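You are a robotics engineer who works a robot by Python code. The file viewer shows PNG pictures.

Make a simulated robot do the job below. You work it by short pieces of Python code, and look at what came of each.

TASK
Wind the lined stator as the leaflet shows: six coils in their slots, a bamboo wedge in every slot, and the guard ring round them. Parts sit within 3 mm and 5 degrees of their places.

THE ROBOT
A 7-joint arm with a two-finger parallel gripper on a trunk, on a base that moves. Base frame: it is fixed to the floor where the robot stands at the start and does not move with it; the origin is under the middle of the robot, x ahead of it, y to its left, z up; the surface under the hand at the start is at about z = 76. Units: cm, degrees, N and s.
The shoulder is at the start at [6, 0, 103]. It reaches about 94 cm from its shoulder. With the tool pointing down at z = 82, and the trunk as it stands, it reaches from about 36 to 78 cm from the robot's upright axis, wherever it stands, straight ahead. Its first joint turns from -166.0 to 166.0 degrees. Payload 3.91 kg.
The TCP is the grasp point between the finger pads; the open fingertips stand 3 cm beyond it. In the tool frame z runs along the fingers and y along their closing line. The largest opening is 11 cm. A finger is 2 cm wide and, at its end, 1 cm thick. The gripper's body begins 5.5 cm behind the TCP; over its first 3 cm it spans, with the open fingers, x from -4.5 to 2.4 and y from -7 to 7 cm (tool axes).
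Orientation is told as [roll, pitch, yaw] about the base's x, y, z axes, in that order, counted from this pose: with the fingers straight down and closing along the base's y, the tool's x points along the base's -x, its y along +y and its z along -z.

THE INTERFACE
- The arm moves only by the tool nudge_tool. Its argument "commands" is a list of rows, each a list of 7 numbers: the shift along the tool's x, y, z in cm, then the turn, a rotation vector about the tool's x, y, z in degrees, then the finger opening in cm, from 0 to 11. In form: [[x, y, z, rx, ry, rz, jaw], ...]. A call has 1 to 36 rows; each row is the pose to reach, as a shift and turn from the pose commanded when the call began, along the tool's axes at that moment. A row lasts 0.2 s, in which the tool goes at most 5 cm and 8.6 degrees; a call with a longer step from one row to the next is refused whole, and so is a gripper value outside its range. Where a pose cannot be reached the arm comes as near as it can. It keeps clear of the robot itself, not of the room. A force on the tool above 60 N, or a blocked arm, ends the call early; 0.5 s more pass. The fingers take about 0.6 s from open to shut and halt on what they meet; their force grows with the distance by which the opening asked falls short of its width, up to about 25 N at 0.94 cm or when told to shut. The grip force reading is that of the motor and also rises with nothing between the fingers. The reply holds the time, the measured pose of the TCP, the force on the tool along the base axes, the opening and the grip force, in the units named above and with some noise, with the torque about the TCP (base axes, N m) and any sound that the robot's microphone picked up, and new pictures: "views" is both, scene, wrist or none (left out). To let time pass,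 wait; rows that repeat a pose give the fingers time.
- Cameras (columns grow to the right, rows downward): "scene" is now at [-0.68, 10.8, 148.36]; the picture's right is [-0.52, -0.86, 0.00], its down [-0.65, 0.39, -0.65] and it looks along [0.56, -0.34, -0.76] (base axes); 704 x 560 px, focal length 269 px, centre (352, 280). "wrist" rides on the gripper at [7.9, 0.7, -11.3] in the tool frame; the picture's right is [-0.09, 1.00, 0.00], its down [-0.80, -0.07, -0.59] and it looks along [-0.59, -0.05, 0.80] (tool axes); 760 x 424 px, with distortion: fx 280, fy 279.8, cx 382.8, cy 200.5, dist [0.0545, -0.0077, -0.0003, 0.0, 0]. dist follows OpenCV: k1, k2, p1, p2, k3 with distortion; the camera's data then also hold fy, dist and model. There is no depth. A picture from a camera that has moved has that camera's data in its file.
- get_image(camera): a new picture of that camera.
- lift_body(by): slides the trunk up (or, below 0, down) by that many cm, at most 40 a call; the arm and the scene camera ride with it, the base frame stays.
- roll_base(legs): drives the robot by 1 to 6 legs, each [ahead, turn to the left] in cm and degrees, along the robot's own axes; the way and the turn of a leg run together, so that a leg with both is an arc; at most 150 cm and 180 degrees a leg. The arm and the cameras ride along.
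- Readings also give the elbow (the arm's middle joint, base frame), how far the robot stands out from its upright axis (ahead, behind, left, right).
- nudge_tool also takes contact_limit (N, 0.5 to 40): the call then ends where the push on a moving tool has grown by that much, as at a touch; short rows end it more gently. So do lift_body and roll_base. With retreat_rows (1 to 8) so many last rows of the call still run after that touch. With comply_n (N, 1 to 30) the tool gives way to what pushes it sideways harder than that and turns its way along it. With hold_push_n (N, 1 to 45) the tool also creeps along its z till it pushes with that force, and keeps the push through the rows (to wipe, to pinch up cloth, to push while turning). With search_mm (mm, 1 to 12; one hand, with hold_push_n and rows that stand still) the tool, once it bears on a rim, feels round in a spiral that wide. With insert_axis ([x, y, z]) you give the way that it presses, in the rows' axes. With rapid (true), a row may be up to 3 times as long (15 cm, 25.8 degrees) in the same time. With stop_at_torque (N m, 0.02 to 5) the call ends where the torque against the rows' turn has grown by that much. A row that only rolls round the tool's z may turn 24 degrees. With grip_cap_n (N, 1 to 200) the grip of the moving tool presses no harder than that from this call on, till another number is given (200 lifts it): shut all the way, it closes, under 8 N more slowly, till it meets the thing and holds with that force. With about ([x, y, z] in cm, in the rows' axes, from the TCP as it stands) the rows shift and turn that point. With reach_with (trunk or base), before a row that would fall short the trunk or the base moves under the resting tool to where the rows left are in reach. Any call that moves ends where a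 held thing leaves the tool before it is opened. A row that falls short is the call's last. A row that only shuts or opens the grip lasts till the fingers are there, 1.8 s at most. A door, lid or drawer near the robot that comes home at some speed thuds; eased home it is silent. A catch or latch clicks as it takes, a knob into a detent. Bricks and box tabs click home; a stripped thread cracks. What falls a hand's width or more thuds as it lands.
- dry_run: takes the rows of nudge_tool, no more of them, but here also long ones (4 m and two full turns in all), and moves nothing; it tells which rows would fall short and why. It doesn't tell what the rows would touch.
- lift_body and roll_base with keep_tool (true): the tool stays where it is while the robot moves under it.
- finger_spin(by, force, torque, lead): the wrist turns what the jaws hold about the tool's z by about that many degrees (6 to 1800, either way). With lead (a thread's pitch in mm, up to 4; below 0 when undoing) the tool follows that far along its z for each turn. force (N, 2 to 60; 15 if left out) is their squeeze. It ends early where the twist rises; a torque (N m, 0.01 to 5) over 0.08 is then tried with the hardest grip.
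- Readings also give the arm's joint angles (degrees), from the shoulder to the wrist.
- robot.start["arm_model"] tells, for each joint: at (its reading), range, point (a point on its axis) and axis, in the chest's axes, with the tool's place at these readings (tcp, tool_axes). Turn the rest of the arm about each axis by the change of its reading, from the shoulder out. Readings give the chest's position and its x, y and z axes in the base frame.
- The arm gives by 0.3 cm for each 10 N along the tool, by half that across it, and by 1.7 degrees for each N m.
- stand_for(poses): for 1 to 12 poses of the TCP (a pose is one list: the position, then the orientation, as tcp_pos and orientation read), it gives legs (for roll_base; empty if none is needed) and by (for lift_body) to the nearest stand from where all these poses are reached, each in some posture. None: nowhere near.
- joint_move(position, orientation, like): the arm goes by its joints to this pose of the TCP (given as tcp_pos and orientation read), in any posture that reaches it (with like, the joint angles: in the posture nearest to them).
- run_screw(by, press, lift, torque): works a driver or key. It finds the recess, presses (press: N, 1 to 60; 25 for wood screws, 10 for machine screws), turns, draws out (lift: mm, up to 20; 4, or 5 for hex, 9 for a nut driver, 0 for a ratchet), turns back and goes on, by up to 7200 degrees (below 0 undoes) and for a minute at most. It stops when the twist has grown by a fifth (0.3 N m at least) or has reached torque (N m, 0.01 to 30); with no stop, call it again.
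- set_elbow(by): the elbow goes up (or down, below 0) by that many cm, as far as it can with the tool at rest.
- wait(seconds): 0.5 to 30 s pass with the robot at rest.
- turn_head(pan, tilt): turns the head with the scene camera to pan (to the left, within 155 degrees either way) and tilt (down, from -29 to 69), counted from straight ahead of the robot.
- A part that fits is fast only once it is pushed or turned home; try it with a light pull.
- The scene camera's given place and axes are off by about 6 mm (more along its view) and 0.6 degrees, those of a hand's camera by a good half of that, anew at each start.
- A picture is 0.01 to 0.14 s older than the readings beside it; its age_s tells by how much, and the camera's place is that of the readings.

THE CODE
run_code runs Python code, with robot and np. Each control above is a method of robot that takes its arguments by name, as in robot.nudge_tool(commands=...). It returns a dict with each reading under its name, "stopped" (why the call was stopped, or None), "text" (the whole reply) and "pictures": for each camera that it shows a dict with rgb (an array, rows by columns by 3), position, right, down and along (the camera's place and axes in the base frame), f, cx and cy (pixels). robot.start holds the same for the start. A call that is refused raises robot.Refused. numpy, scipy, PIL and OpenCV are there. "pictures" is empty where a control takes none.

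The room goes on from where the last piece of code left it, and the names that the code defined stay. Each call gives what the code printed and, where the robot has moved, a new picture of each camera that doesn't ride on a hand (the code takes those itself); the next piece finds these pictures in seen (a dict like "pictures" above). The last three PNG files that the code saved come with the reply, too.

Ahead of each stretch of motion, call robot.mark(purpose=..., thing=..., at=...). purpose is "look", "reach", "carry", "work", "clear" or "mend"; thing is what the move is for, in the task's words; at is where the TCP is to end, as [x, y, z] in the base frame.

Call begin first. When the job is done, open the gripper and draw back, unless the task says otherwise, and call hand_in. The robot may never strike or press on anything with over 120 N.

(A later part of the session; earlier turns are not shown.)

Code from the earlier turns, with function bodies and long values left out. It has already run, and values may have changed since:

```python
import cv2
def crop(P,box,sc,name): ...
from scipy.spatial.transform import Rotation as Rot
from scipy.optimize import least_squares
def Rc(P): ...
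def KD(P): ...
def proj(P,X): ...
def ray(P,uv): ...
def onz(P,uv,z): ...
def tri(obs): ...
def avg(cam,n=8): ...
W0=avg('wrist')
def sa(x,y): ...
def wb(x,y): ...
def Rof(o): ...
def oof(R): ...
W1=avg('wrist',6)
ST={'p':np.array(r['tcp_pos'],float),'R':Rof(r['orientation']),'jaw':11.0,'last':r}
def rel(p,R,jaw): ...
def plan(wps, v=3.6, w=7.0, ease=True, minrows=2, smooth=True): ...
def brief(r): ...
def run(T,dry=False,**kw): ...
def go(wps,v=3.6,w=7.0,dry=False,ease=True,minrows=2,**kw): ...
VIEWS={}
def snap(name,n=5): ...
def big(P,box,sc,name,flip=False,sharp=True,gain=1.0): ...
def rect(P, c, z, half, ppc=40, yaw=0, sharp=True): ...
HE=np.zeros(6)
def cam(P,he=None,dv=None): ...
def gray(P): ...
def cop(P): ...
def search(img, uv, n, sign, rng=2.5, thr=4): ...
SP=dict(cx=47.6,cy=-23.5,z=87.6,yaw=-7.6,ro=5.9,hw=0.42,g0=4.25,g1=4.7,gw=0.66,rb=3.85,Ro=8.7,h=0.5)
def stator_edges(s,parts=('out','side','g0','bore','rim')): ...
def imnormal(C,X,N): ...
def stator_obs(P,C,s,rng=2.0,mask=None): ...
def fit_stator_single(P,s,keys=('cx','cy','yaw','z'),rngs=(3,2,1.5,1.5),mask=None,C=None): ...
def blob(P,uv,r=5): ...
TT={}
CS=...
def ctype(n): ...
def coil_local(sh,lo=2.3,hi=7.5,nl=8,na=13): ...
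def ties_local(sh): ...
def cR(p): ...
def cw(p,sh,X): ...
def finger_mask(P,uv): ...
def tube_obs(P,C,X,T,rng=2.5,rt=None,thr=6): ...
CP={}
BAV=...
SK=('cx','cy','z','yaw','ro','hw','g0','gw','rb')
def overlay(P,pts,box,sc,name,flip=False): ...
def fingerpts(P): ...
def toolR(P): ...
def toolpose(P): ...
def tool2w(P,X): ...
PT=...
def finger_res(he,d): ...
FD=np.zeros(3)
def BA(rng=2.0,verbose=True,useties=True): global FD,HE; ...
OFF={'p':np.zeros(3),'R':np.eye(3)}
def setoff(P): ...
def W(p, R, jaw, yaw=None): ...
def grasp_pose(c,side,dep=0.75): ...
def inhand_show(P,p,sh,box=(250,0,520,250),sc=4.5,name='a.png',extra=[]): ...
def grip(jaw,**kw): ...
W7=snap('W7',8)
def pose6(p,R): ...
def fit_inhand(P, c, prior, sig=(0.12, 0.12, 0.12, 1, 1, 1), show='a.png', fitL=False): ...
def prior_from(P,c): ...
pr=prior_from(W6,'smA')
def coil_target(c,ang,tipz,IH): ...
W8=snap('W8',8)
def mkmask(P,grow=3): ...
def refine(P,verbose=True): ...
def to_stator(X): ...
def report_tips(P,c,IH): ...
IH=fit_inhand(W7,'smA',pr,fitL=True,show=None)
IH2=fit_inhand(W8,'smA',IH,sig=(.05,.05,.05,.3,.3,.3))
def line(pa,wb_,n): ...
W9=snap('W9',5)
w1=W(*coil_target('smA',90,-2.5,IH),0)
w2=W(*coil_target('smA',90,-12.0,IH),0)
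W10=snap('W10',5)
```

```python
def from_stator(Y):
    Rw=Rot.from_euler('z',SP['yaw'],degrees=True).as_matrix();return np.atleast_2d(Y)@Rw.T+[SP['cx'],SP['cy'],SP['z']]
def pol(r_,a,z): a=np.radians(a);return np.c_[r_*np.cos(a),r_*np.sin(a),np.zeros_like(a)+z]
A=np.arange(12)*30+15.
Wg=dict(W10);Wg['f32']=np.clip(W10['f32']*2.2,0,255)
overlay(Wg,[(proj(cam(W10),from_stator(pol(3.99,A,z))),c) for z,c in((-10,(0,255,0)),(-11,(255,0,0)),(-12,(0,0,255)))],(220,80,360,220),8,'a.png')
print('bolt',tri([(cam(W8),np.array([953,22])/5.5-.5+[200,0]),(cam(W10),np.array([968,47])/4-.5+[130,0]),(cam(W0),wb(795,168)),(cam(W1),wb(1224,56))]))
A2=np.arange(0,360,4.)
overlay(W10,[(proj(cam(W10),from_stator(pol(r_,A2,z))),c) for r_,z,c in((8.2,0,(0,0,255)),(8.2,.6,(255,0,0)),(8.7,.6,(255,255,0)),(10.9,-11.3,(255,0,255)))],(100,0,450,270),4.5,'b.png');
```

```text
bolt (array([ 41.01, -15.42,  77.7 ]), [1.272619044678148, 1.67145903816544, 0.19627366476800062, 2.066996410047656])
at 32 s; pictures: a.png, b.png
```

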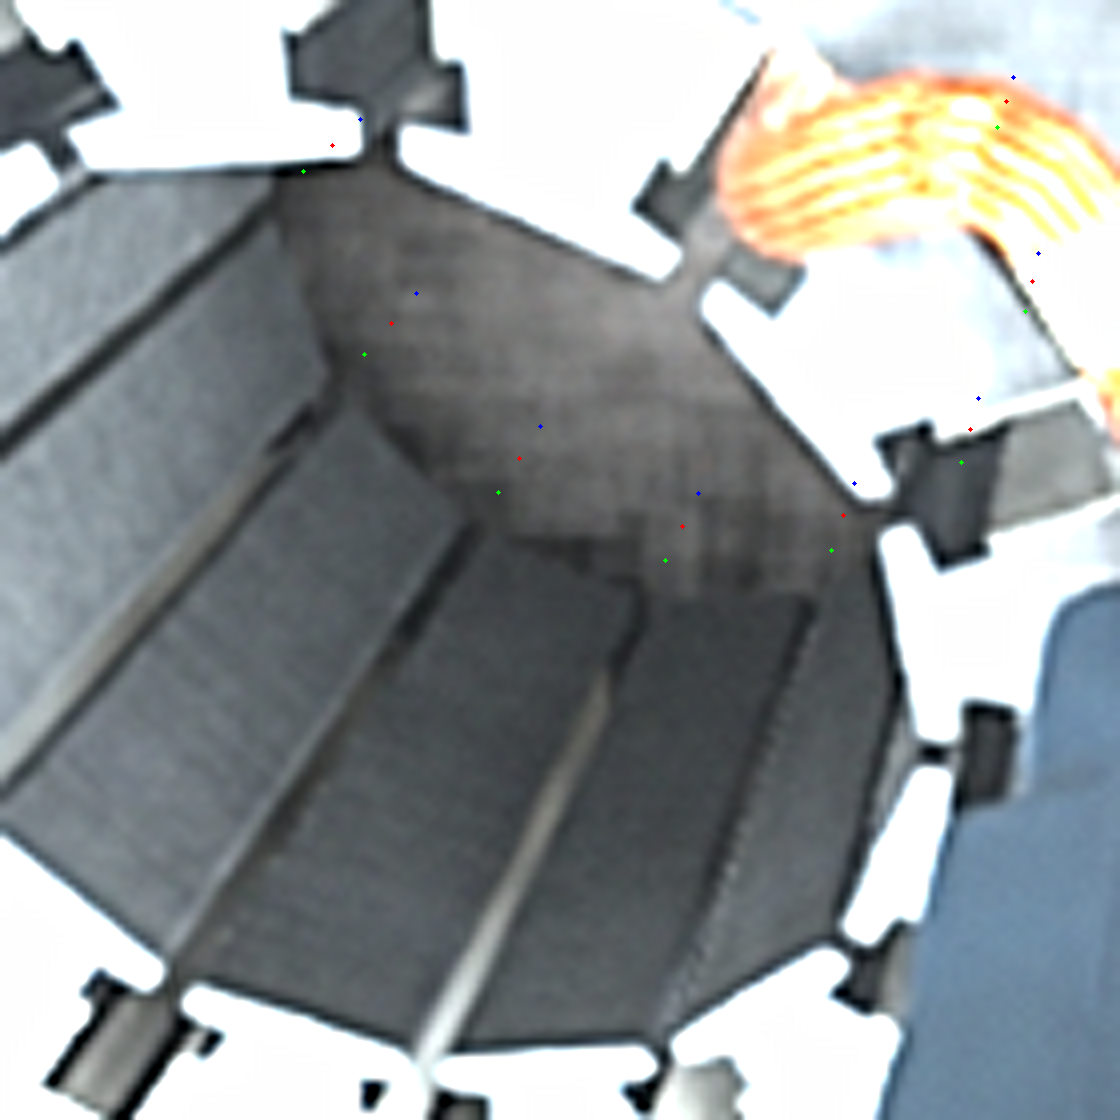

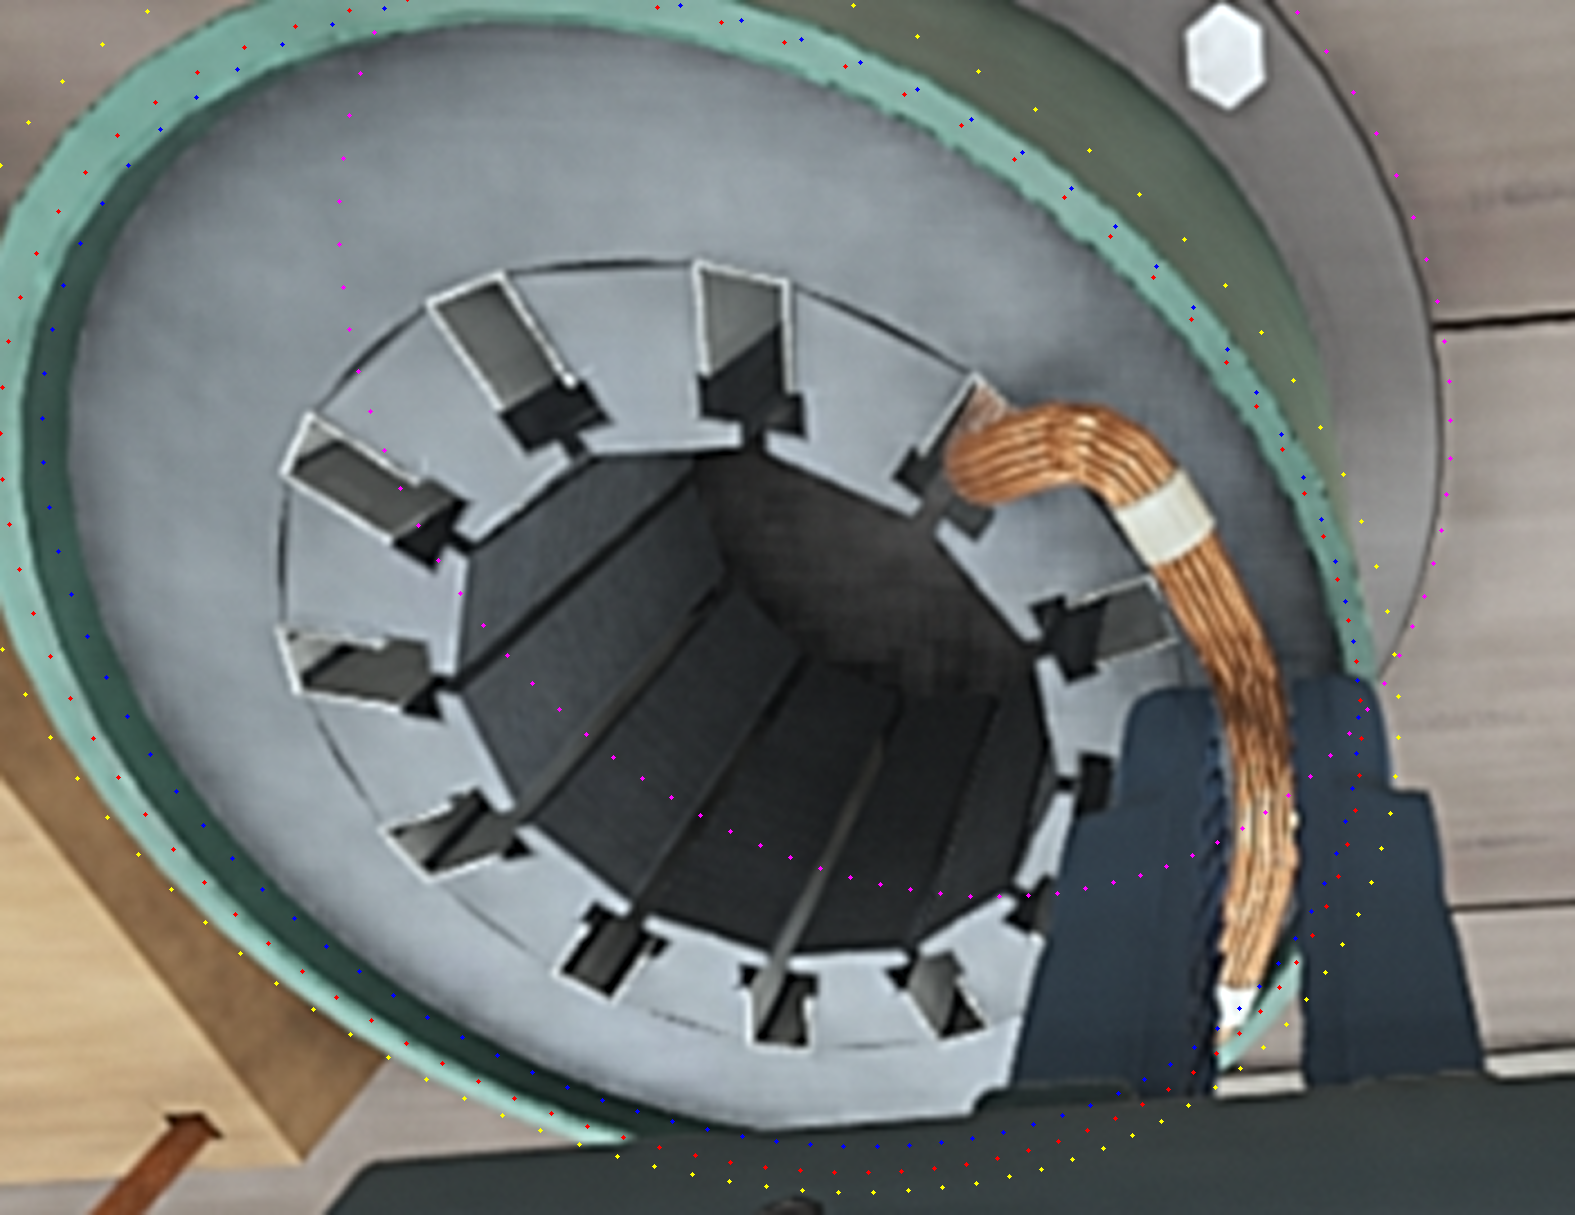

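```python
robot.mark(purpose='clear',thing='first small coil',at=(ST['p']+[0,0,5]).tolist())
grip(2.2)
def hover_coil(c,side,name,dep=0.75,h=3.0,zt=98.5):
    gp,gR=grasp_pose(c,side,dep);OFF['p']=np.array([-.2,-.05,0]);OFF['R']=np.eye(3)
    robot.mark(purpose='reach',thing=name,at=gp.tolist())
    w=W(gp+[0,0,h],gR,2.6,yaw=side*90-7)
    p0=ST['p'].copy();zt=max(zt,w[0][2]+1)
    wps=[([p0[0],p0[1],zt-0.5],ST['o'].copy(),ST['jaw']),([w[0][0],w[0][1],zt+0.5],w[1],2.6),w]
    go(wps);return snap('h'+c,5)
def refine_coils(P,cs):
    P.setdefault('dv',np.zeros(6))
    for rng in(6,3,2):
        ob=[]
        for c in cs:
            sh=CS[ctype(c)];X,T,tg=coil_local(sh);Xw=cw(CP[c],sh,X);q,n,ok,_=tube_obs(P,cam(P),Xw,T@cR(CP[c]).T,rng)
            ob.append((Xw[ok],q[ok],n[ok],np.where(np.array(tg)=='A',1.2 if c[:3]=='red' else 2.0,0.5)[ok]))
        Xw,q,n,sg=[np.concatenate(v) for v in zip(*ob)]
        f=lambda x:np.r_[((proj(cam(P,None,x),Xw)-q)*n).sum(1)/sg,x/[.1,.1,.06,.08,.08,.12]]
        o=least_squares(f,P['dv'],loss='soft_l1');P['dv']=o.x
    print('   refine dv',o.x,'n',len(q),'rms %.2f'%np.sqrt(np.mean(o.fun**2)))
left=['smB','medA','medB','redA','redB']
P=hover_coil('smB',1,'second small coil');refine_coils(P,left);setoff(P)
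inhand_show(P,CP['smB'],CS['sm'],box=(150,0,600,260),sc=3.3,extra=[(fingerpts(P),(255,0,0))])
```

```text
t 32.3 tcp [48.06, -16.26, 92.69] [0.5, -0.1, -6.4] F [0.1, -0.2, -0.5] T [-0.02, -0.01, 0.0] w 2.2 0.1 q [-148.0, -39.0, -110.0, 121.3, -46.9, 53.5, 61.8] stop: None
    ['mean force: [0.42, 0.26, -0.25]', "joints allow a turn about the tool's z of: [120.0, -250.0]"]
    err [0.08 0.13 0.1 ]
t 36.6 tcp [58.22, -64.73, 95.18] [1.0, -0.3, 82.3] F [-0.4, -0.9, -0.6] T [0.02, -0.02, 0.02] w 2.55 0.0 q [-120.2, -70.3, -100.8, 66.3, -67.3, 89.6, -87.6] stop: None
    ["joints allow a turn about the tool's z of: [270.0, -80.0]"]
    err [ 0.09 -0.02  0.14]
   refine dv [-0.02  0.23  0.12  0.03 -0.03  0.03] n 41 rms 0.60
   off [-0.14  0.39  0.1 ] [ 0.23 -0.05 -0.09]
at 37 s; pictures: scene, a.png
```

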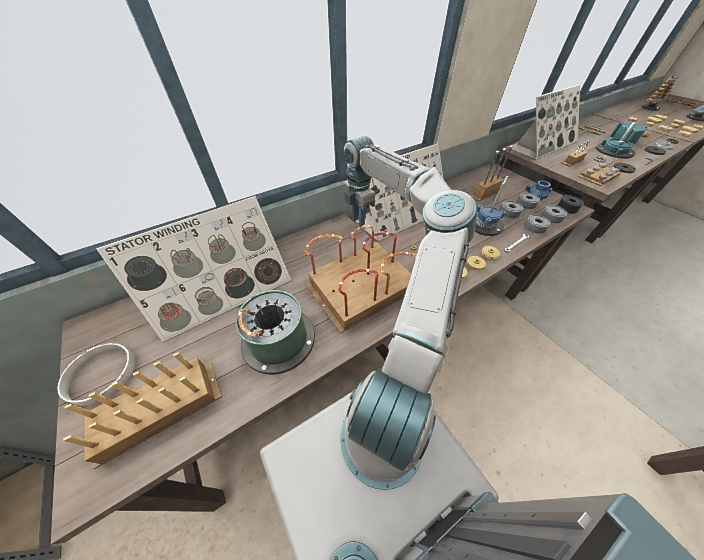

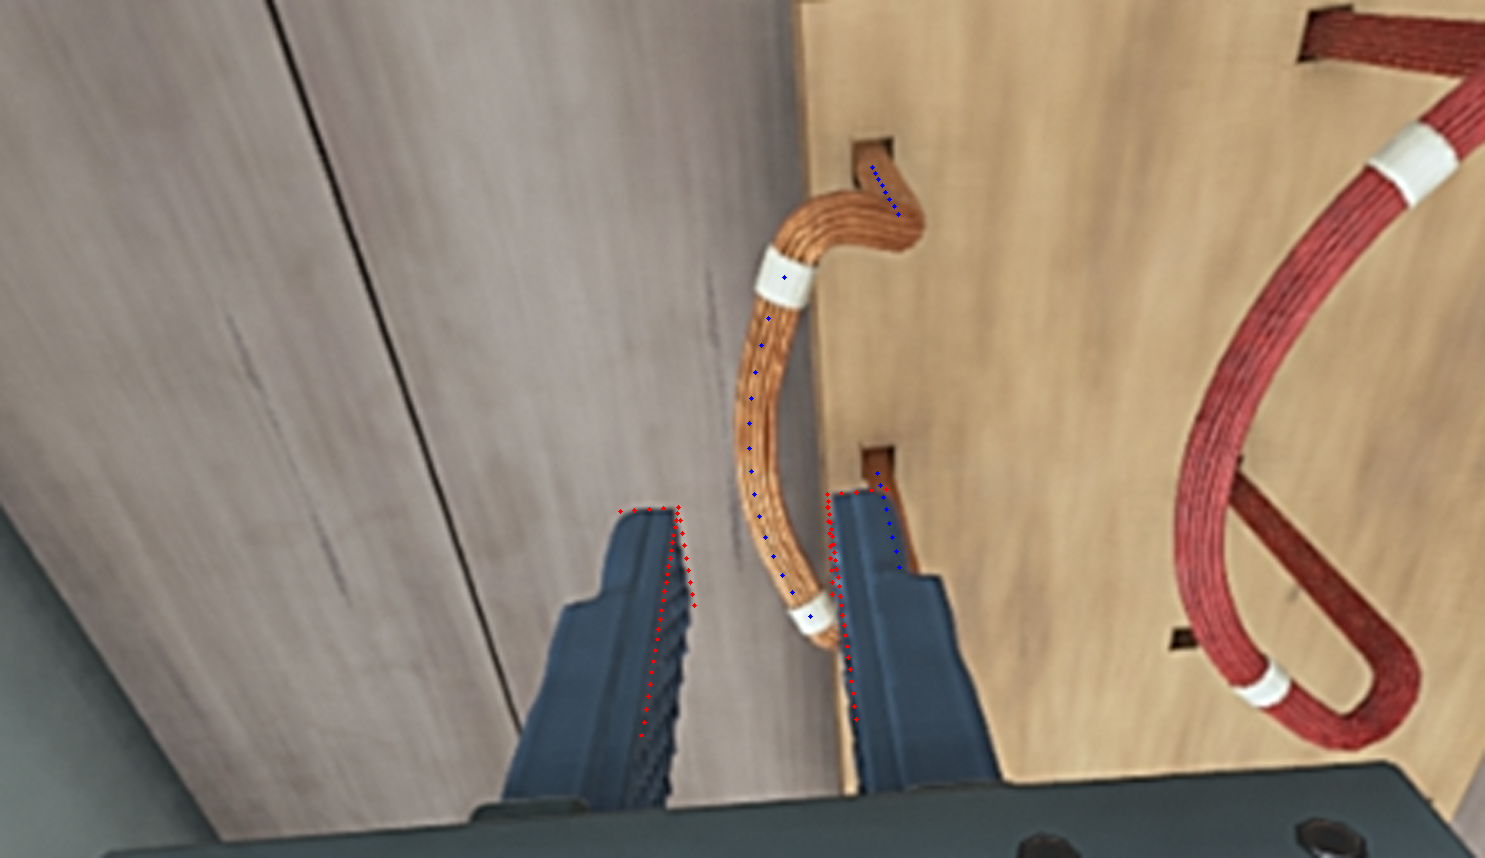

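```python
import inspect
SIGV=[.06,.06,.05,.07,.07,.08]
def BA(rng=2.0,verbose=True):
    global HE,FD
    vs=list(BAV);cn=list(CP);ts=list(CS)
    so={};co={}
    for v in vs:
        P=VIEWS[v];P.setdefault('dv',np.zeros(6));C=cam(P)
        if BAV[v]['st']: so[v]=stator_obs(P,C,SP,min(rng,2.0),BAV[v].get('mask'))
        for c in BAV[v]['coils']:
            sh=CS[ctype(c)];X,T,tg=coil_local(sh);q,n,ok,rt=tube_obs(P,C,cw(CP[c],sh,X),T@cR(CP[c]).T,rng)
            if ok.any(): co[v,c]=(q,n,ok,np.where(np.array(tg)=='A',1.5 if c[:3]=='red' else 3,0.4))
    x0=np.r_[HE,np.concatenate([VIEWS[v]['dv'] for v in vs]),[SP[k] for k in SK],np.concatenate([CP[c] for c in cn]),CS['sm']['rl'],np.concatenate([[CS[t]['Ra'],CS[t]['at']] for t in ts]),FD]
    def unpack(x):
        i=6;dv={v:x[6+6*j:12+6*j] for j,v in enumerate(vs)};i+=6*len(vs);s=dict(SP);s.update(zip(SK,x[i:i+len(SK)]));i+=len(SK)
        cp={c:x[i+6*j:i+6*j+6] for j,c in enumerate(cn)};i+=6*len(cn);rl=x[i];i+=1
        cs={t:dict(CS[t],rl=rl,Ra=x[i+2*j],at=x[i+2*j+1]) for j,t in enumerate(ts)};return x[:6],dv,s,cp,cs
    loc0={t:CS[t]['at'] for t in ts}
    def f(x):
        he,dv,s,cp,cs=unpack(x);res=[he/[.3,.3,.3,.4,.4,.4],finger_res(he,x[-3:])/0.8,x[-3:]/[.1,.05,.08]];XS=stator_edges(s)[0];Cs={v:cam(VIEWS[v],he,dv[v]) for v in vs}
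        LX={t:coil_local(dict(cs[t],at=loc0[t]))[0] for t in ts}
        for v in vs:
            res.append(dv[v]/([.15,.15,.05,.08,.08,.15] if v=='W0' else SIGV))
            if v in so: q,n,ok=so[v];res.append((((proj(Cs[v],XS)-q)*n).sum(1))[ok]/0.5)
        for (v,c),(q,n,ok,sg) in co.items():
            res.append((((proj(Cs[v],cw(cp[c],cs[ctype(c)],LX[ctype(c)]))-q)*n).sum(1)/sg)[ok])
        for k,ob in TT.items():
            c,sd=k.split('_');X=cw(cp[c],cs[ctype(c)],ties_local(cs[ctype(c)]))['LR'.index(sd)]
            for v,p in ob: res.append((proj(Cs[v],X)[0]-p)/0.8)
        for c in cn: res.append(cp[c][3:5]/1.5)
        return np.concatenate(res)
    o=least_squares(f,x0,loss='soft_l1',f_scale=1.5,max_nfev=10,x_scale='jac')
    HE,dv,s,cp,cs=unpack(o.x);SP.update(s);CP.update(cp);CS.update(cs);FD=o.x[-3:]
    for v in vs: VIEWS[v]['dv']=dv[v]
    if verbose:
        sd=np.sqrt(np.diag(np.linalg.pinv(o.jac.T@o.jac)))
        print('rms',np.sqrt(np.mean(o.fun**2)),len(o.fun),'HE',HE,'sd',sd[:6],'FD',FD,finger_res(HE,FD).round(1));print({k:round(float(v),3) for k,v in SP.items()})
        for v in vs:print(v,dv[v],'| true-cmd',toolpose(VIEWS[v])[0]-VIEWS[v]['cmd'][0],'true-read',toolpose(VIEWS[v])[0]-VIEWS[v]['tcp'])
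        for c in cn:print(c,CP[c])
        print({t:{k:round(float(v),2) for k,v in CS[t].items()} for t in CS})
    return co
for v in('W9','W10'):BAV[v]=dict(st=1,coils=[],mask=mkmask(VIEWS[v]))
BAV['hsmB']=dict(st=0,coils=left)
for k,p in {'smB_R':(785,278),'smB_L':(812,613),'redB_R':(1414,163),'redB_L':(1263,686)}.items():
    TT[k].append(('hsmB',blob(P,np.array(p)/3.3-.5+[150,0],14)))
import time;t0=time.time();co=BA(2.5);print(time.time()-t0)
```

```text
rms 0.47630367975609433 1614 HE [ 0.12 -0.06 -0.12  0.31  0.24  0.38] sd [0.03 0.05 0.09 0.07 0.07 0.07] FD [ 0.1  -0.03 -0.  ] [ 0.2  0.   0.2 -1.3 -0.8 -0.1 -0.6  1.1 -0.7 -0.  -0.3  0.7 -0.   0.3  0.7 -0. ]
{'cx': 47.054, 'cy': -23.039, 'z': 88.211, 'yaw': -7.63, 'ro': 5.874, 'hw': 0.398, 'g0': 4.248, 'g1': 4.7, 'gw': 0.589, 'rb': 3.877, 'Ro': 8.7, 'h': 0.5}
W0 [ 0.07 -0.03 -0.01  0.03 -0.01 -0.02] | true-cmd [-0.15 -0.1   0.04] true-read [-0.15 -0.1   0.04]
W1 [-0.13  0.04  0.04  0.02  0.03  0.05] | true-cmd [-0.14 -0.01 -0.03] true-read [-0.14 -0.01 -0.03]
W2 [-0.01 -0.02 -0.01 -0.05  0.03 -0.08] | true-cmd [-0.05  0.06  0.01] true-read [-0.15  0.05 -0.06]
W4 [ 0.09 -0.1  -0.   -0.01 -0.01  0.02] | true-cmd [-0.18 -0.19 -0.04] true-read [-0.19 -0.01 -0.02]
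W5 [-0.01  0.04  0.02  0.01 -0.01 -0.03] | true-cmd [-0.31 -0.06 -0.02] true-read [-0.18 -0.04  0.05]
W7 [ 0.07  0.   -0.04 -0.   -0.03  0.08] | true-cmd [-0.16  0.02  0.03] true-read [-0.1  -0.06 -0.07]
W8 [-0.01  0.13  0.03  0.01  0.    0.01] | true-cmd [ 0.03  0.16 -0.06] true-read [-0.11  0.05 -0.03]
W9 [-0.03 -0.06 -0.1  -0.    0.01 -0.03] | true-cmd [-0.19  0.02 -0.  ] true-read [-0.08  0.02  0.2 ]
W10 [ 0.03 -0.04  0.03 -0.01 -0.05 -0.02] | true-cmd [-0.1   0.13  0.05] true-read [-0.1   0.13  0.05]
hsmB [-0.02  0.02  0.02  0.01 -0.02  0.  ] | true-cmd [-0.14  0.18 -0.01] true-read [-0.23  0.21 -0.14]
smA [ 50.03 -48.69  89.66   0.16   1.21  -7.68]
smB [ 57.94 -64.89  89.67   0.31   1.29  -7.64]
medA [ 40.55 -62.56  90.53   0.24   1.57  -7.65]
medB [ 62.32 -50.33  90.66  -0.04   1.43  -7.75]
redA [ 42.26 -47.64  91.82  -0.07   1.53  -7.72]
redB [ 50.17 -63.84  91.84   0.35   1.7   -7.62]
{'sm': {'a': 45.0, 'rl': 5.39, 'Ra': 6.97, 'at': 30.01, 'L': 13.17}, 'med': {'a': 75.0, 'rl': 5.39, 'Ra': 6.89, 'at': 44.09, 'L': 13.7}, 'red': {'a': 75.0, 'rl': 5.39, 'Ra': 6.58, 'at': 44.45, 'L': 14.9}}
17.684555530548096
at 37 s; pictures: none, as the robot has not moved
```

```python
def grasp_pose(c,side,dep=0.75):
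    R=cR(CP[c])@Rof([0,0,side*90]);return CP[c][:3]+cR(CP[c])@[-0.15,0,0]+R@[0,0,dep-3],R
def take_coil(c,side,name,dep=0.75,lift=15,at=None):
    gp,gR=grasp_pose(c,side,dep)
    T=plan([W(gp,gR,2.2)],v=1.5);run(np.r_[T,[np.r_[T[-1][:6],0]]])
    robot.mark(purpose='carry',thing=name,at=at)
    up=gR@[0,0,-1]
    go([(ST['p']+up*6,ST['o'],0),(ST['p']+up*6+[0,0,lift-6],ST['o'],0)],v=2.8)
    P=snap('l'+c,8);pr=(gR.T@(CP[c][:3]-gp),gR.T@cR(CP[c]))
    return P,pr
setoff(P)
P,pr=take_coil('smB',1,'second small coil',at=[46.1,-29.8,92.6])
IH=fit_inhand(P,'smB',pr,sig=(.15,.1,.1,1,1,1))
```

```text
off [-0.14  0.18 -0.01] [ 0.21 -0.04 -0.12]
t 38.4 tcp [57.93, -64.98, 92.08] [1.6, 0.1, 82.0] F [-0.8, -0.2, 0.9] T [0.01, 0.01, -0.21] w 0.89 25.1 q [-119.9, -72.3, -102.4, 67.6, -68.9, 87.3, -86.8] stop: None
    ["joints allow a turn about the tool's z of: [270.0, -80.0]"]
    err [-0.05  0.09  0.16]
t 40.4 tcp [58.14, -65.16, 107.12] [0.9, 0.0, 82.5] F [0.1, -0.3, -1.3] T [0.0, -0.01, 0.01] w 0.9 24.8 q [-124.7, -62.9, -98.1, 52.9, -63.5, 101.0, -94.0] stop: None
    ["joints allow a turn about the tool's z of: [280.0, -80.0]"]
    err [ 0.03 -0.04  0.2 ]
inhand dx [ 0.05 -0.02  0.   -0.31  0.51  2.15 13.17] rms 0.38 nL,nR,nA [18, 17, 0] tips [ True  True] tipres [-0.04  0.  ]
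   t [ 0.05 -0.17  2.25] tips in tool [-3.57  3.24 15.41  4.05  2.95 15.37]
at 40 s; pictures: scene, a.png
```

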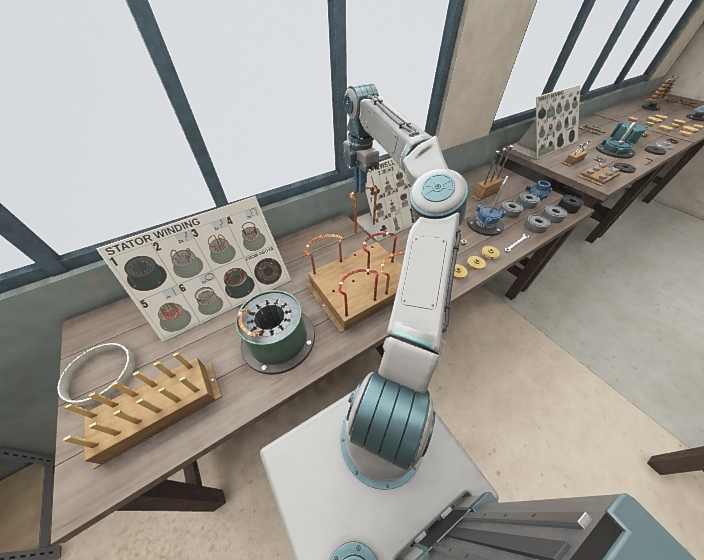

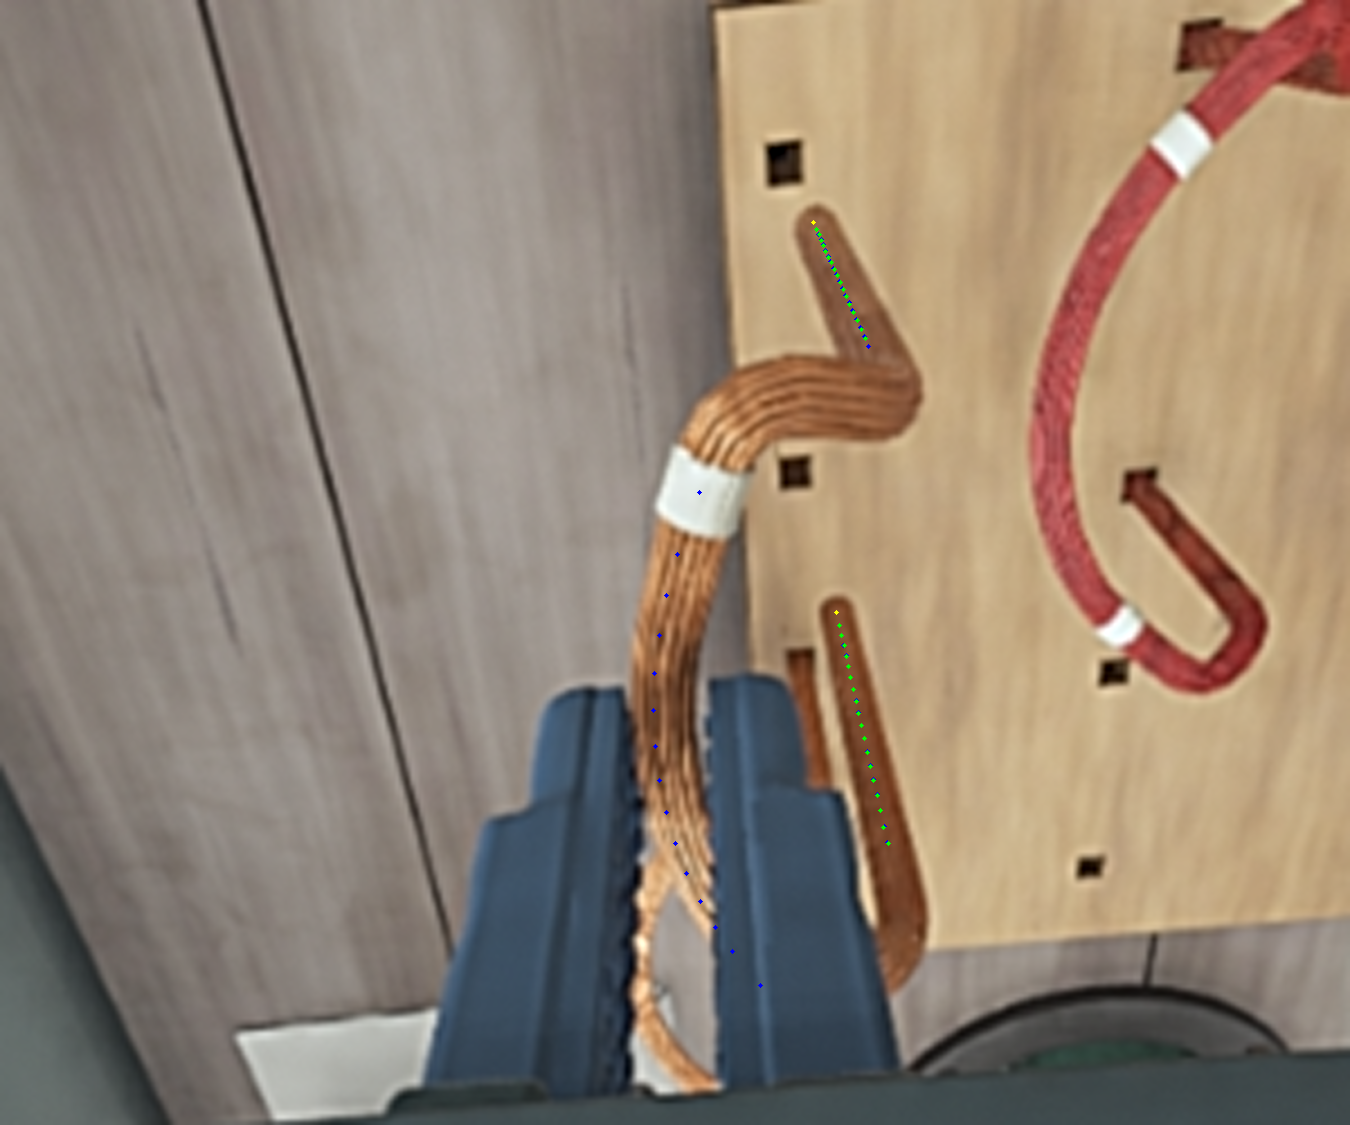

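```python
OFF0=np.array([-.14,.05,0])
def carry_coil(c,ang,IH,name,yaw,zt):
    OFF['p']=OFF0.copy();OFF['R']=np.eye(3)
    tp,tR=coil_target(c,ang,0.7,IH);robot.mark(purpose='carry',thing=name,at=coil_target(c,ang,-11.0,IH)[0].tolist())
    w=W(tp,tR,0,yaw=yaw);p0=ST['p'].copy();o0=ST['o'].copy();wps=[]
    if p0[2]<zt-0.5: wps.append(([*(p0[:2]+0.05*(w[0][:2]-p0[:2])),zt],o0+0.03*(w[1]-o0),0))
    wps+=[([*(p0[:2]+0.96*(w[0][:2]-p0[:2])),zt-0.5],o0+0.98*(w[1]-o0),0),w]
    go(wps);P=snap('c'+c,6);refine(P);report_tips(P,c,IH);setoff(P);return P
Pl=P
P=carry_coil('smB',-90,IH,'second small coil',-7,109.7)
def show_hover(P,c,IH,box=(250,0,600,240),sc=4.4):
    sh=CS[ctype(c)];X=coil_local(sh,lo=3,hi=sh['L']-.28,nl=12)[0]
    overlay(P,[(proj(cam(P),stator_edges(SP)[0]),(255,0,0)),(proj(cam(PT),(X-[sh['Ra'],0,0])@IH[1].T+IH[0]),(0,0,255))],box,sc,'a.png')
show_hover(P,'smB',IH)
```

```text
t 44.2 tcp [46.39, -29.81, 104.52] [-0.6, -0.8, -9.6] F [-0.6, -0.1, -1.0] T [0.0, 0.01, 0.02] w 0.9 24.0 q [-112.6, -26.1, -92.1, 117.5, -30.1, 64.4, 34.1] stop: None
    ["joints allow a turn about the tool's z of: [160.0, -240.0]"]
    err [ 0.06 -0.    0.19]
   refine dv [ 0.04  0.08 -0.01  0.01 -0.01  0.07] n 135 rms 0.16
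   tip slot -45.0 r 5.51 tang 0.14 z 0.81
   tip slot -135.0 r 5.27 tang 0.14 z 0.76
   coil rpy [  0.41  -0.1  -97.38]
   off [-0.05  0.07  0.09] [-0.15 -0.39  0.25]
at 44 s; pictures: scene, a.png
```

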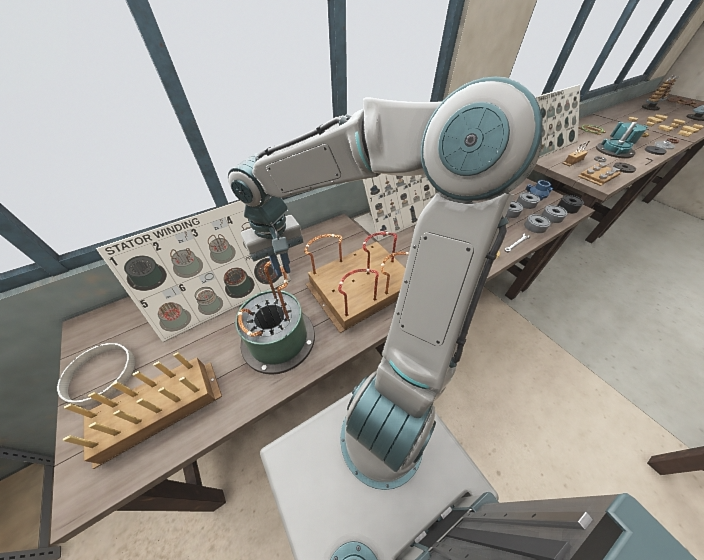

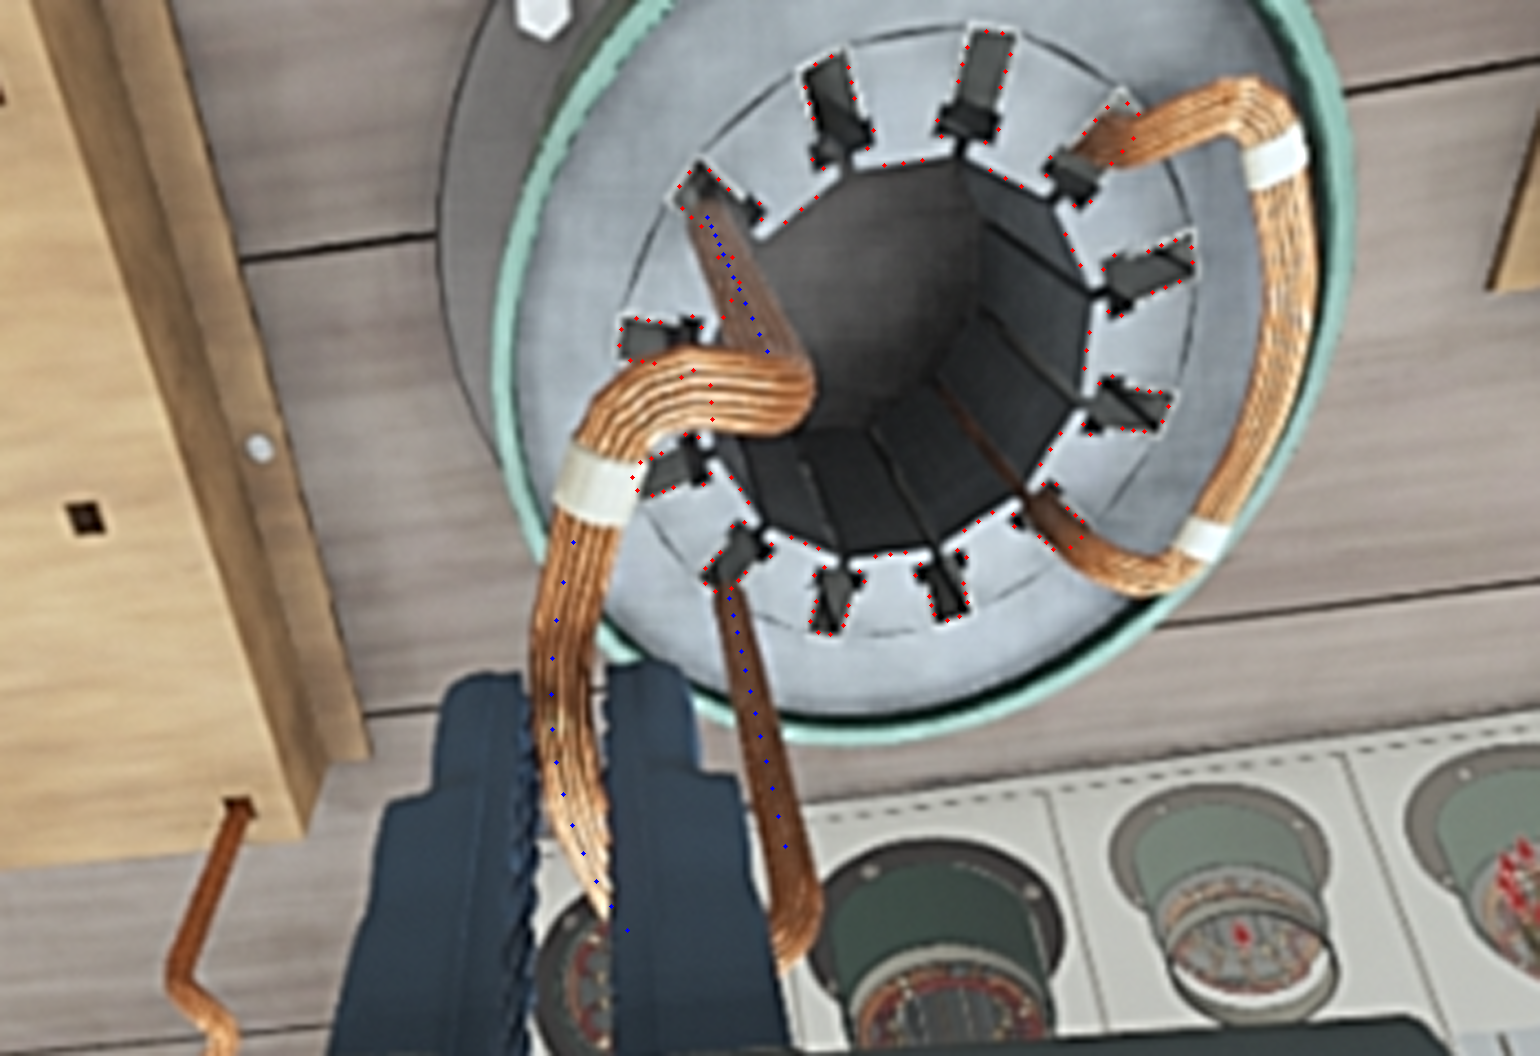

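```python
def insert_coil(c,ang,IH,lim=5,end=-11.6):
    OFF['p']=0.7*OFF['p']+0.3*OFF0;OFF['R']=Rot.from_rotvec(0.7*Rot.from_matrix(OFF['R']).as_rotvec()).as_matrix()
    w1=W(*coil_target(c,ang,0.35,IH),0);w2=W(*coil_target(c,ang,-1.0,IH),0);w3=W(*coil_target(c,ang,end,IH),0)
    r=run(np.r_[line(None,w1,2),line(w1,w2,4),line(w2,w3,21)],contact_limit=lim)
    P=snap('i'+c,5);refine(P);report_tips(P,c,IH);big(P,(150,0,620,250),3.3,'a.png');return P
P=insert_coil('smB',-90,IH)
```

```text
t 50.2 tcp [46.23, -30.05, 92.79] [-0.4, -0.3, -10.0] F [0.2, -0.1, -0.9] T [-0.05, 0.01, 0.0] w 0.9 25.9 q [-127.5, -33.6, -110.8, 126.0, -43.3, 49.7, 44.8] stop: stopped in row 27: the force on the tool changed by as much as was asked; the commanded pose now lies on the row's line, as far along as the tool got
    ["joints allow a turn about the tool's z of: [150.0, -240.0]", "stopped in row 27: the force on the tool changed by as much as was asked; the commanded pose now lies on the row's line, as far along as the tool got"]
   refine dv [-0.05 -0.02 -0.07 -0.02 -0.03  0.06] n 140 rms 0.36
   tip slot -45.0 r 5.43 tang -0.03 z -10.92
   tip slot -135.0 r 5.40 tang 0.02 z -10.92
   coil rpy [ -0.01   0.07 -97.88]
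at 50 s; pictures: scene, a.png
```

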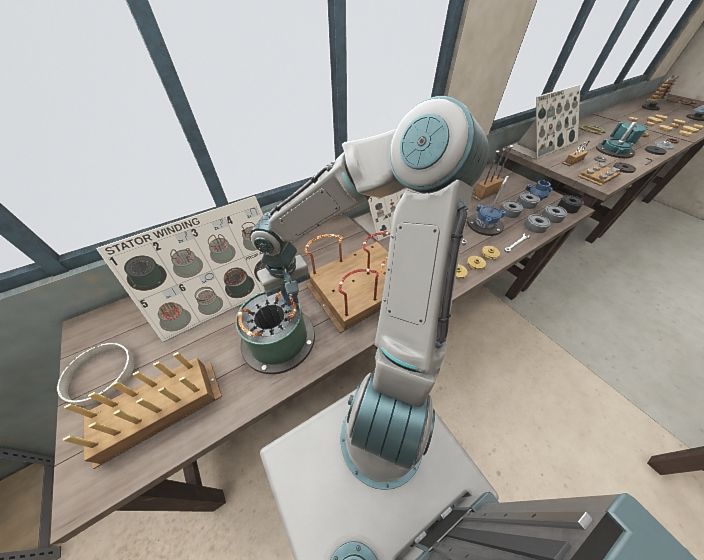

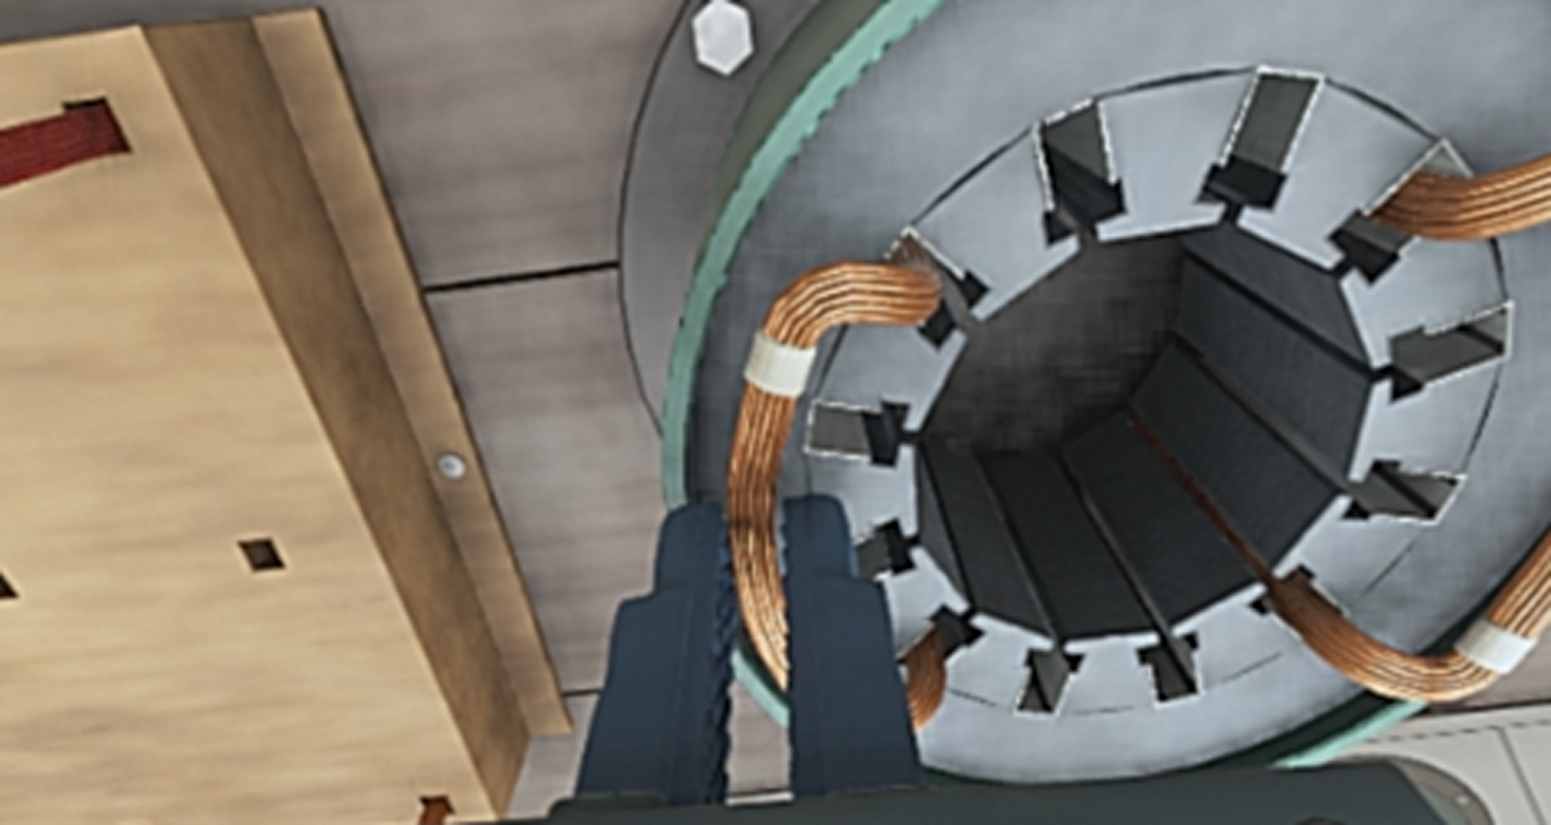

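```python
CS['med']['L']=14.15;CS['red']['L']=15.35
robot.mark(purpose='clear',thing='second small coil',at=(ST['p']+[0,0,5]).tolist())
grip(2.2)
left=['medA','medB','redA','redB']
P=hover_coil('medB',-1,'first large copper coil',dep=0.6,zt=98.5);refine_coils(P,left);setoff(P)
inhand_show(P,CP['medB'],CS['med'],box=(150,0,600,260),sc=3.3,extra=[(fingerpts(P),(255,0,0))])
```

```text
t 50.8 tcp [46.23, -29.77, 92.79] [-0.4, -0.3, -10.0] F [-0.1, 0.8, -0.2] T [-0.01, -0.02, 0.02] w 2.21 0.0 q [-127.5, -33.5, -110.8, 126.1, -43.4, 49.6, 45.0] stop: None
    ['mean force: [0.03, -0.25, -0.65]', "joints allow a turn about the tool's z of: [150.0, -240.0]"]
    err [0.   0.28 0.  ]
t 54.7 tcp [62.57, -50.02, 96.04] [-1.4, -0.1, -97.7] F [0.1, 0.0, -0.3] T [-0.05, 0.02, 0.01] w 2.61 0.1 q [-135.4, -52.5, -124.3, 77.1, -43.3, 74.0, 101.0] stop: None
    ["joints allow a turn about the tool's z of: [80.0, -280.0]"]
    err [ 0.14  0.25 -0.02]
   refine dv [-0.07 -0.02  0.01 -0.    0.01  0.03] n 41 rms 0.26
   off [-0.07  0.3  -0.07] [-0.12  0.08  0.14]
at 55 s; pictures: scene, a.png
```

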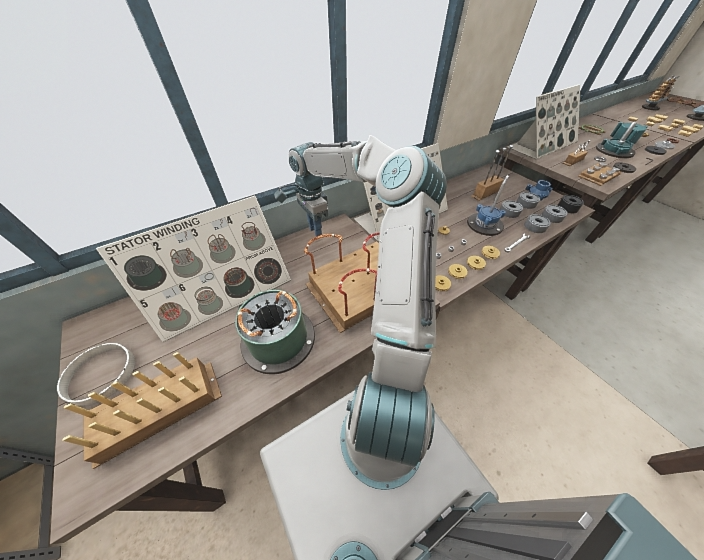

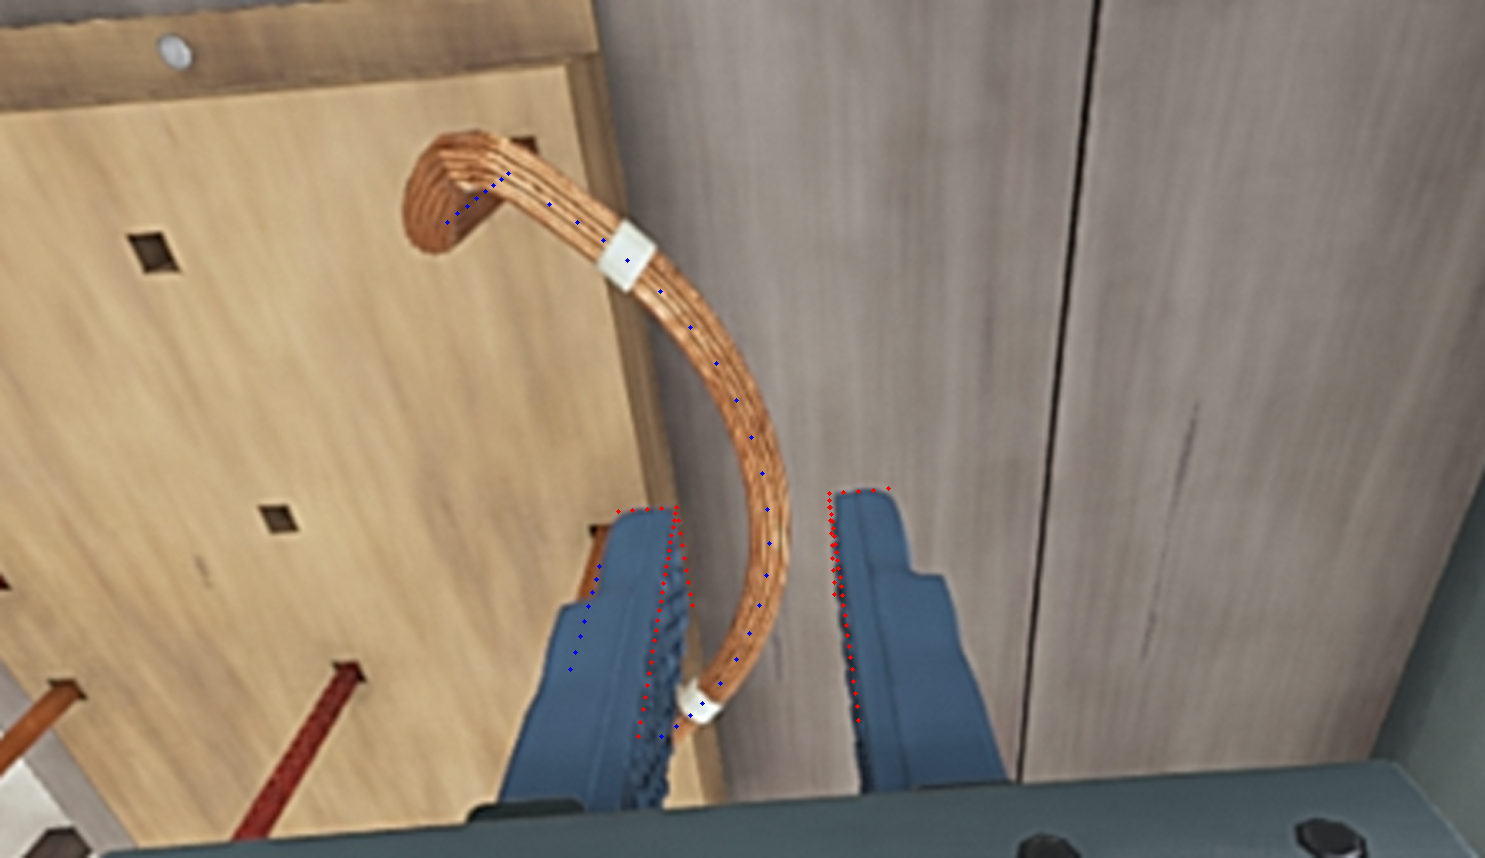

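```python
import re
def run(T,dry=False,**kw):
    T=np.asarray(T,float)
    if dry:
        print(robot.dry_run(commands=[rel(q[:3],Rof(q[3:6]),min(11,max(0,q[6]))) for q in T[-36:]])['text']); return
    for i in range(0,len(T),36):
        C=T[i:i+36];Q0=np.r_[ST['p'],ST['o'],ST['jaw']]
        rows=[rel(q[:3],Rof(q[3:6]),min(11,max(0,q[6]))) for q in C]
        r=robot.nudge_tool(commands=rows,**kw); ST['last']=r; ST['jaw']=float(C[-1][6])
        m=re.search(r'stopped in row (\d+)',r['stopped'] or '')
        if m and "row's line" in r['stopped'] and 'hold_push_n' not in kw and 'comply_n' not in kw:
            k=int(m.group(1))-1;a=Q0 if k==0 else C[k-1];b=C[k];d=b[:3]-a[:3]
            s=float((np.array(r['tcp_pos'])-RD-a[:3])@d/max(d@d,1e-9));s=np.clip(s,-1.5,1);q=a+(b-a)*s
            ST['p']=q[:3].copy();ST['o']=q[3:6].copy();ST['R']=Rof(q[3:6]);ST['jaw']=float(b[6]);brief(r);return r
        if r['stopped'] or 'hold_push_n' in kw or 'comply_n' in kw:
            ST['p']=np.array(r['tcp_pos'],float)-RD; ST['R']=Rof(r['orientation']); o=np.array(r['orientation'],float)
            o[2]+=360*np.round((C[-1][5]-o[2])/360); ST['o']=o
            brief(r); return r
        ST['p']=C[-1][:3].copy(); ST['R']=Rof(C[-1][3:6]); ST['o']=C[-1][3:6].copy()
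    e=np.array(r['tcp_pos'])-ST['p'];RD[:]=0.7*RD+0.3*e
    brief(r); print('    err',e)
    return r
def brief(r):
    print('t',r['time'],'tcp',r['tcp_pos'],r['orientation'],'F',r['force'],'T',r['ft_torque'],'w',r['width'],r['finger_force'],'q',r['joint angles'])
    ex=[l[:260] for l in r['text'].split('\n') if l.split(':')[0] not in ('time','tcp_pos','orientation','force','ft_torque','width','finger_force','joint angles','elbow','trunk travel left (down, up)','robot x, y, heading','stands out','chest position','chest axes','head pan, tilt',"joints allow a turn about the tool's z of")]
    if ex: print('   ',ex)
RD=np.array([0.07,0.26,0.0]);OFF0=np.array([-.08,.3,-.04])
def hover_coil(c,side,name,dep=0.75,h=3.0,zt=98.5):
    gp,gR=grasp_pose(c,side,dep);OFF['p']=OFF0.copy();OFF['R']=np.eye(3)
    robot.mark(purpose='reach',thing=name,at=gp.tolist())
    w=W(gp+[0,0,h],gR,2.6,yaw=side*90-7)
    p0=ST['p'].copy();zt=max(zt,w[0][2]+1)
    wps=[([p0[0],p0[1],zt-0.5],ST['o'].copy(),ST['jaw']),([w[0][0],w[0][1],zt+0.5],w[1],2.6),w]
    go(wps);return snap('h'+c,5)
P,pr=take_coil('medB',-1,'first large copper coil',dep=0.6,lift=17.5,at=[48,-16.2,93.7])
IH=fit_inhand(P,'medB',pr,sig=(.15,.1,.1,1,1,1.5),fitL=True)
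```

```text
t 56.2 tcp [62.38, -50.3, 93.06] [-1.4, -0.2, -97.8] F [-0.1, -0.1, -0.6] T [-0.02, -0.01, -0.07] w 0.93 24.5 q [-135.2, -54.4, -125.4, 78.7, -44.8, 71.1, 101.9]
    err [ 0.07  0.32 -0.07]
t 58.4 tcp [62.54, -50.32, 110.57] [-1.4, 0.0, -97.6] F [0.3, 0.0, -1.8] T [-0.01, -0.03, 0.0] w 0.93 25.6 q [-137.6, -46.7, -119.6, 61.0, -39.3, 92.4, 95.3]
    err [ 0.08  0.32 -0.06]
inhand dx [ 0.08 -0.02 -0.01  0.12 -4.2   0.43 14.48] rms 0.74 nL,nR,nA [11, 14, 3] tips [ True  True] tipres [-0.1   0.07]
   t [0.08 0.13 2.39] tips in tool [ 5.28 -4.33 17.22 -5.13 -4.25 17.24]
at 58 s; pictures: scene, a.png
```

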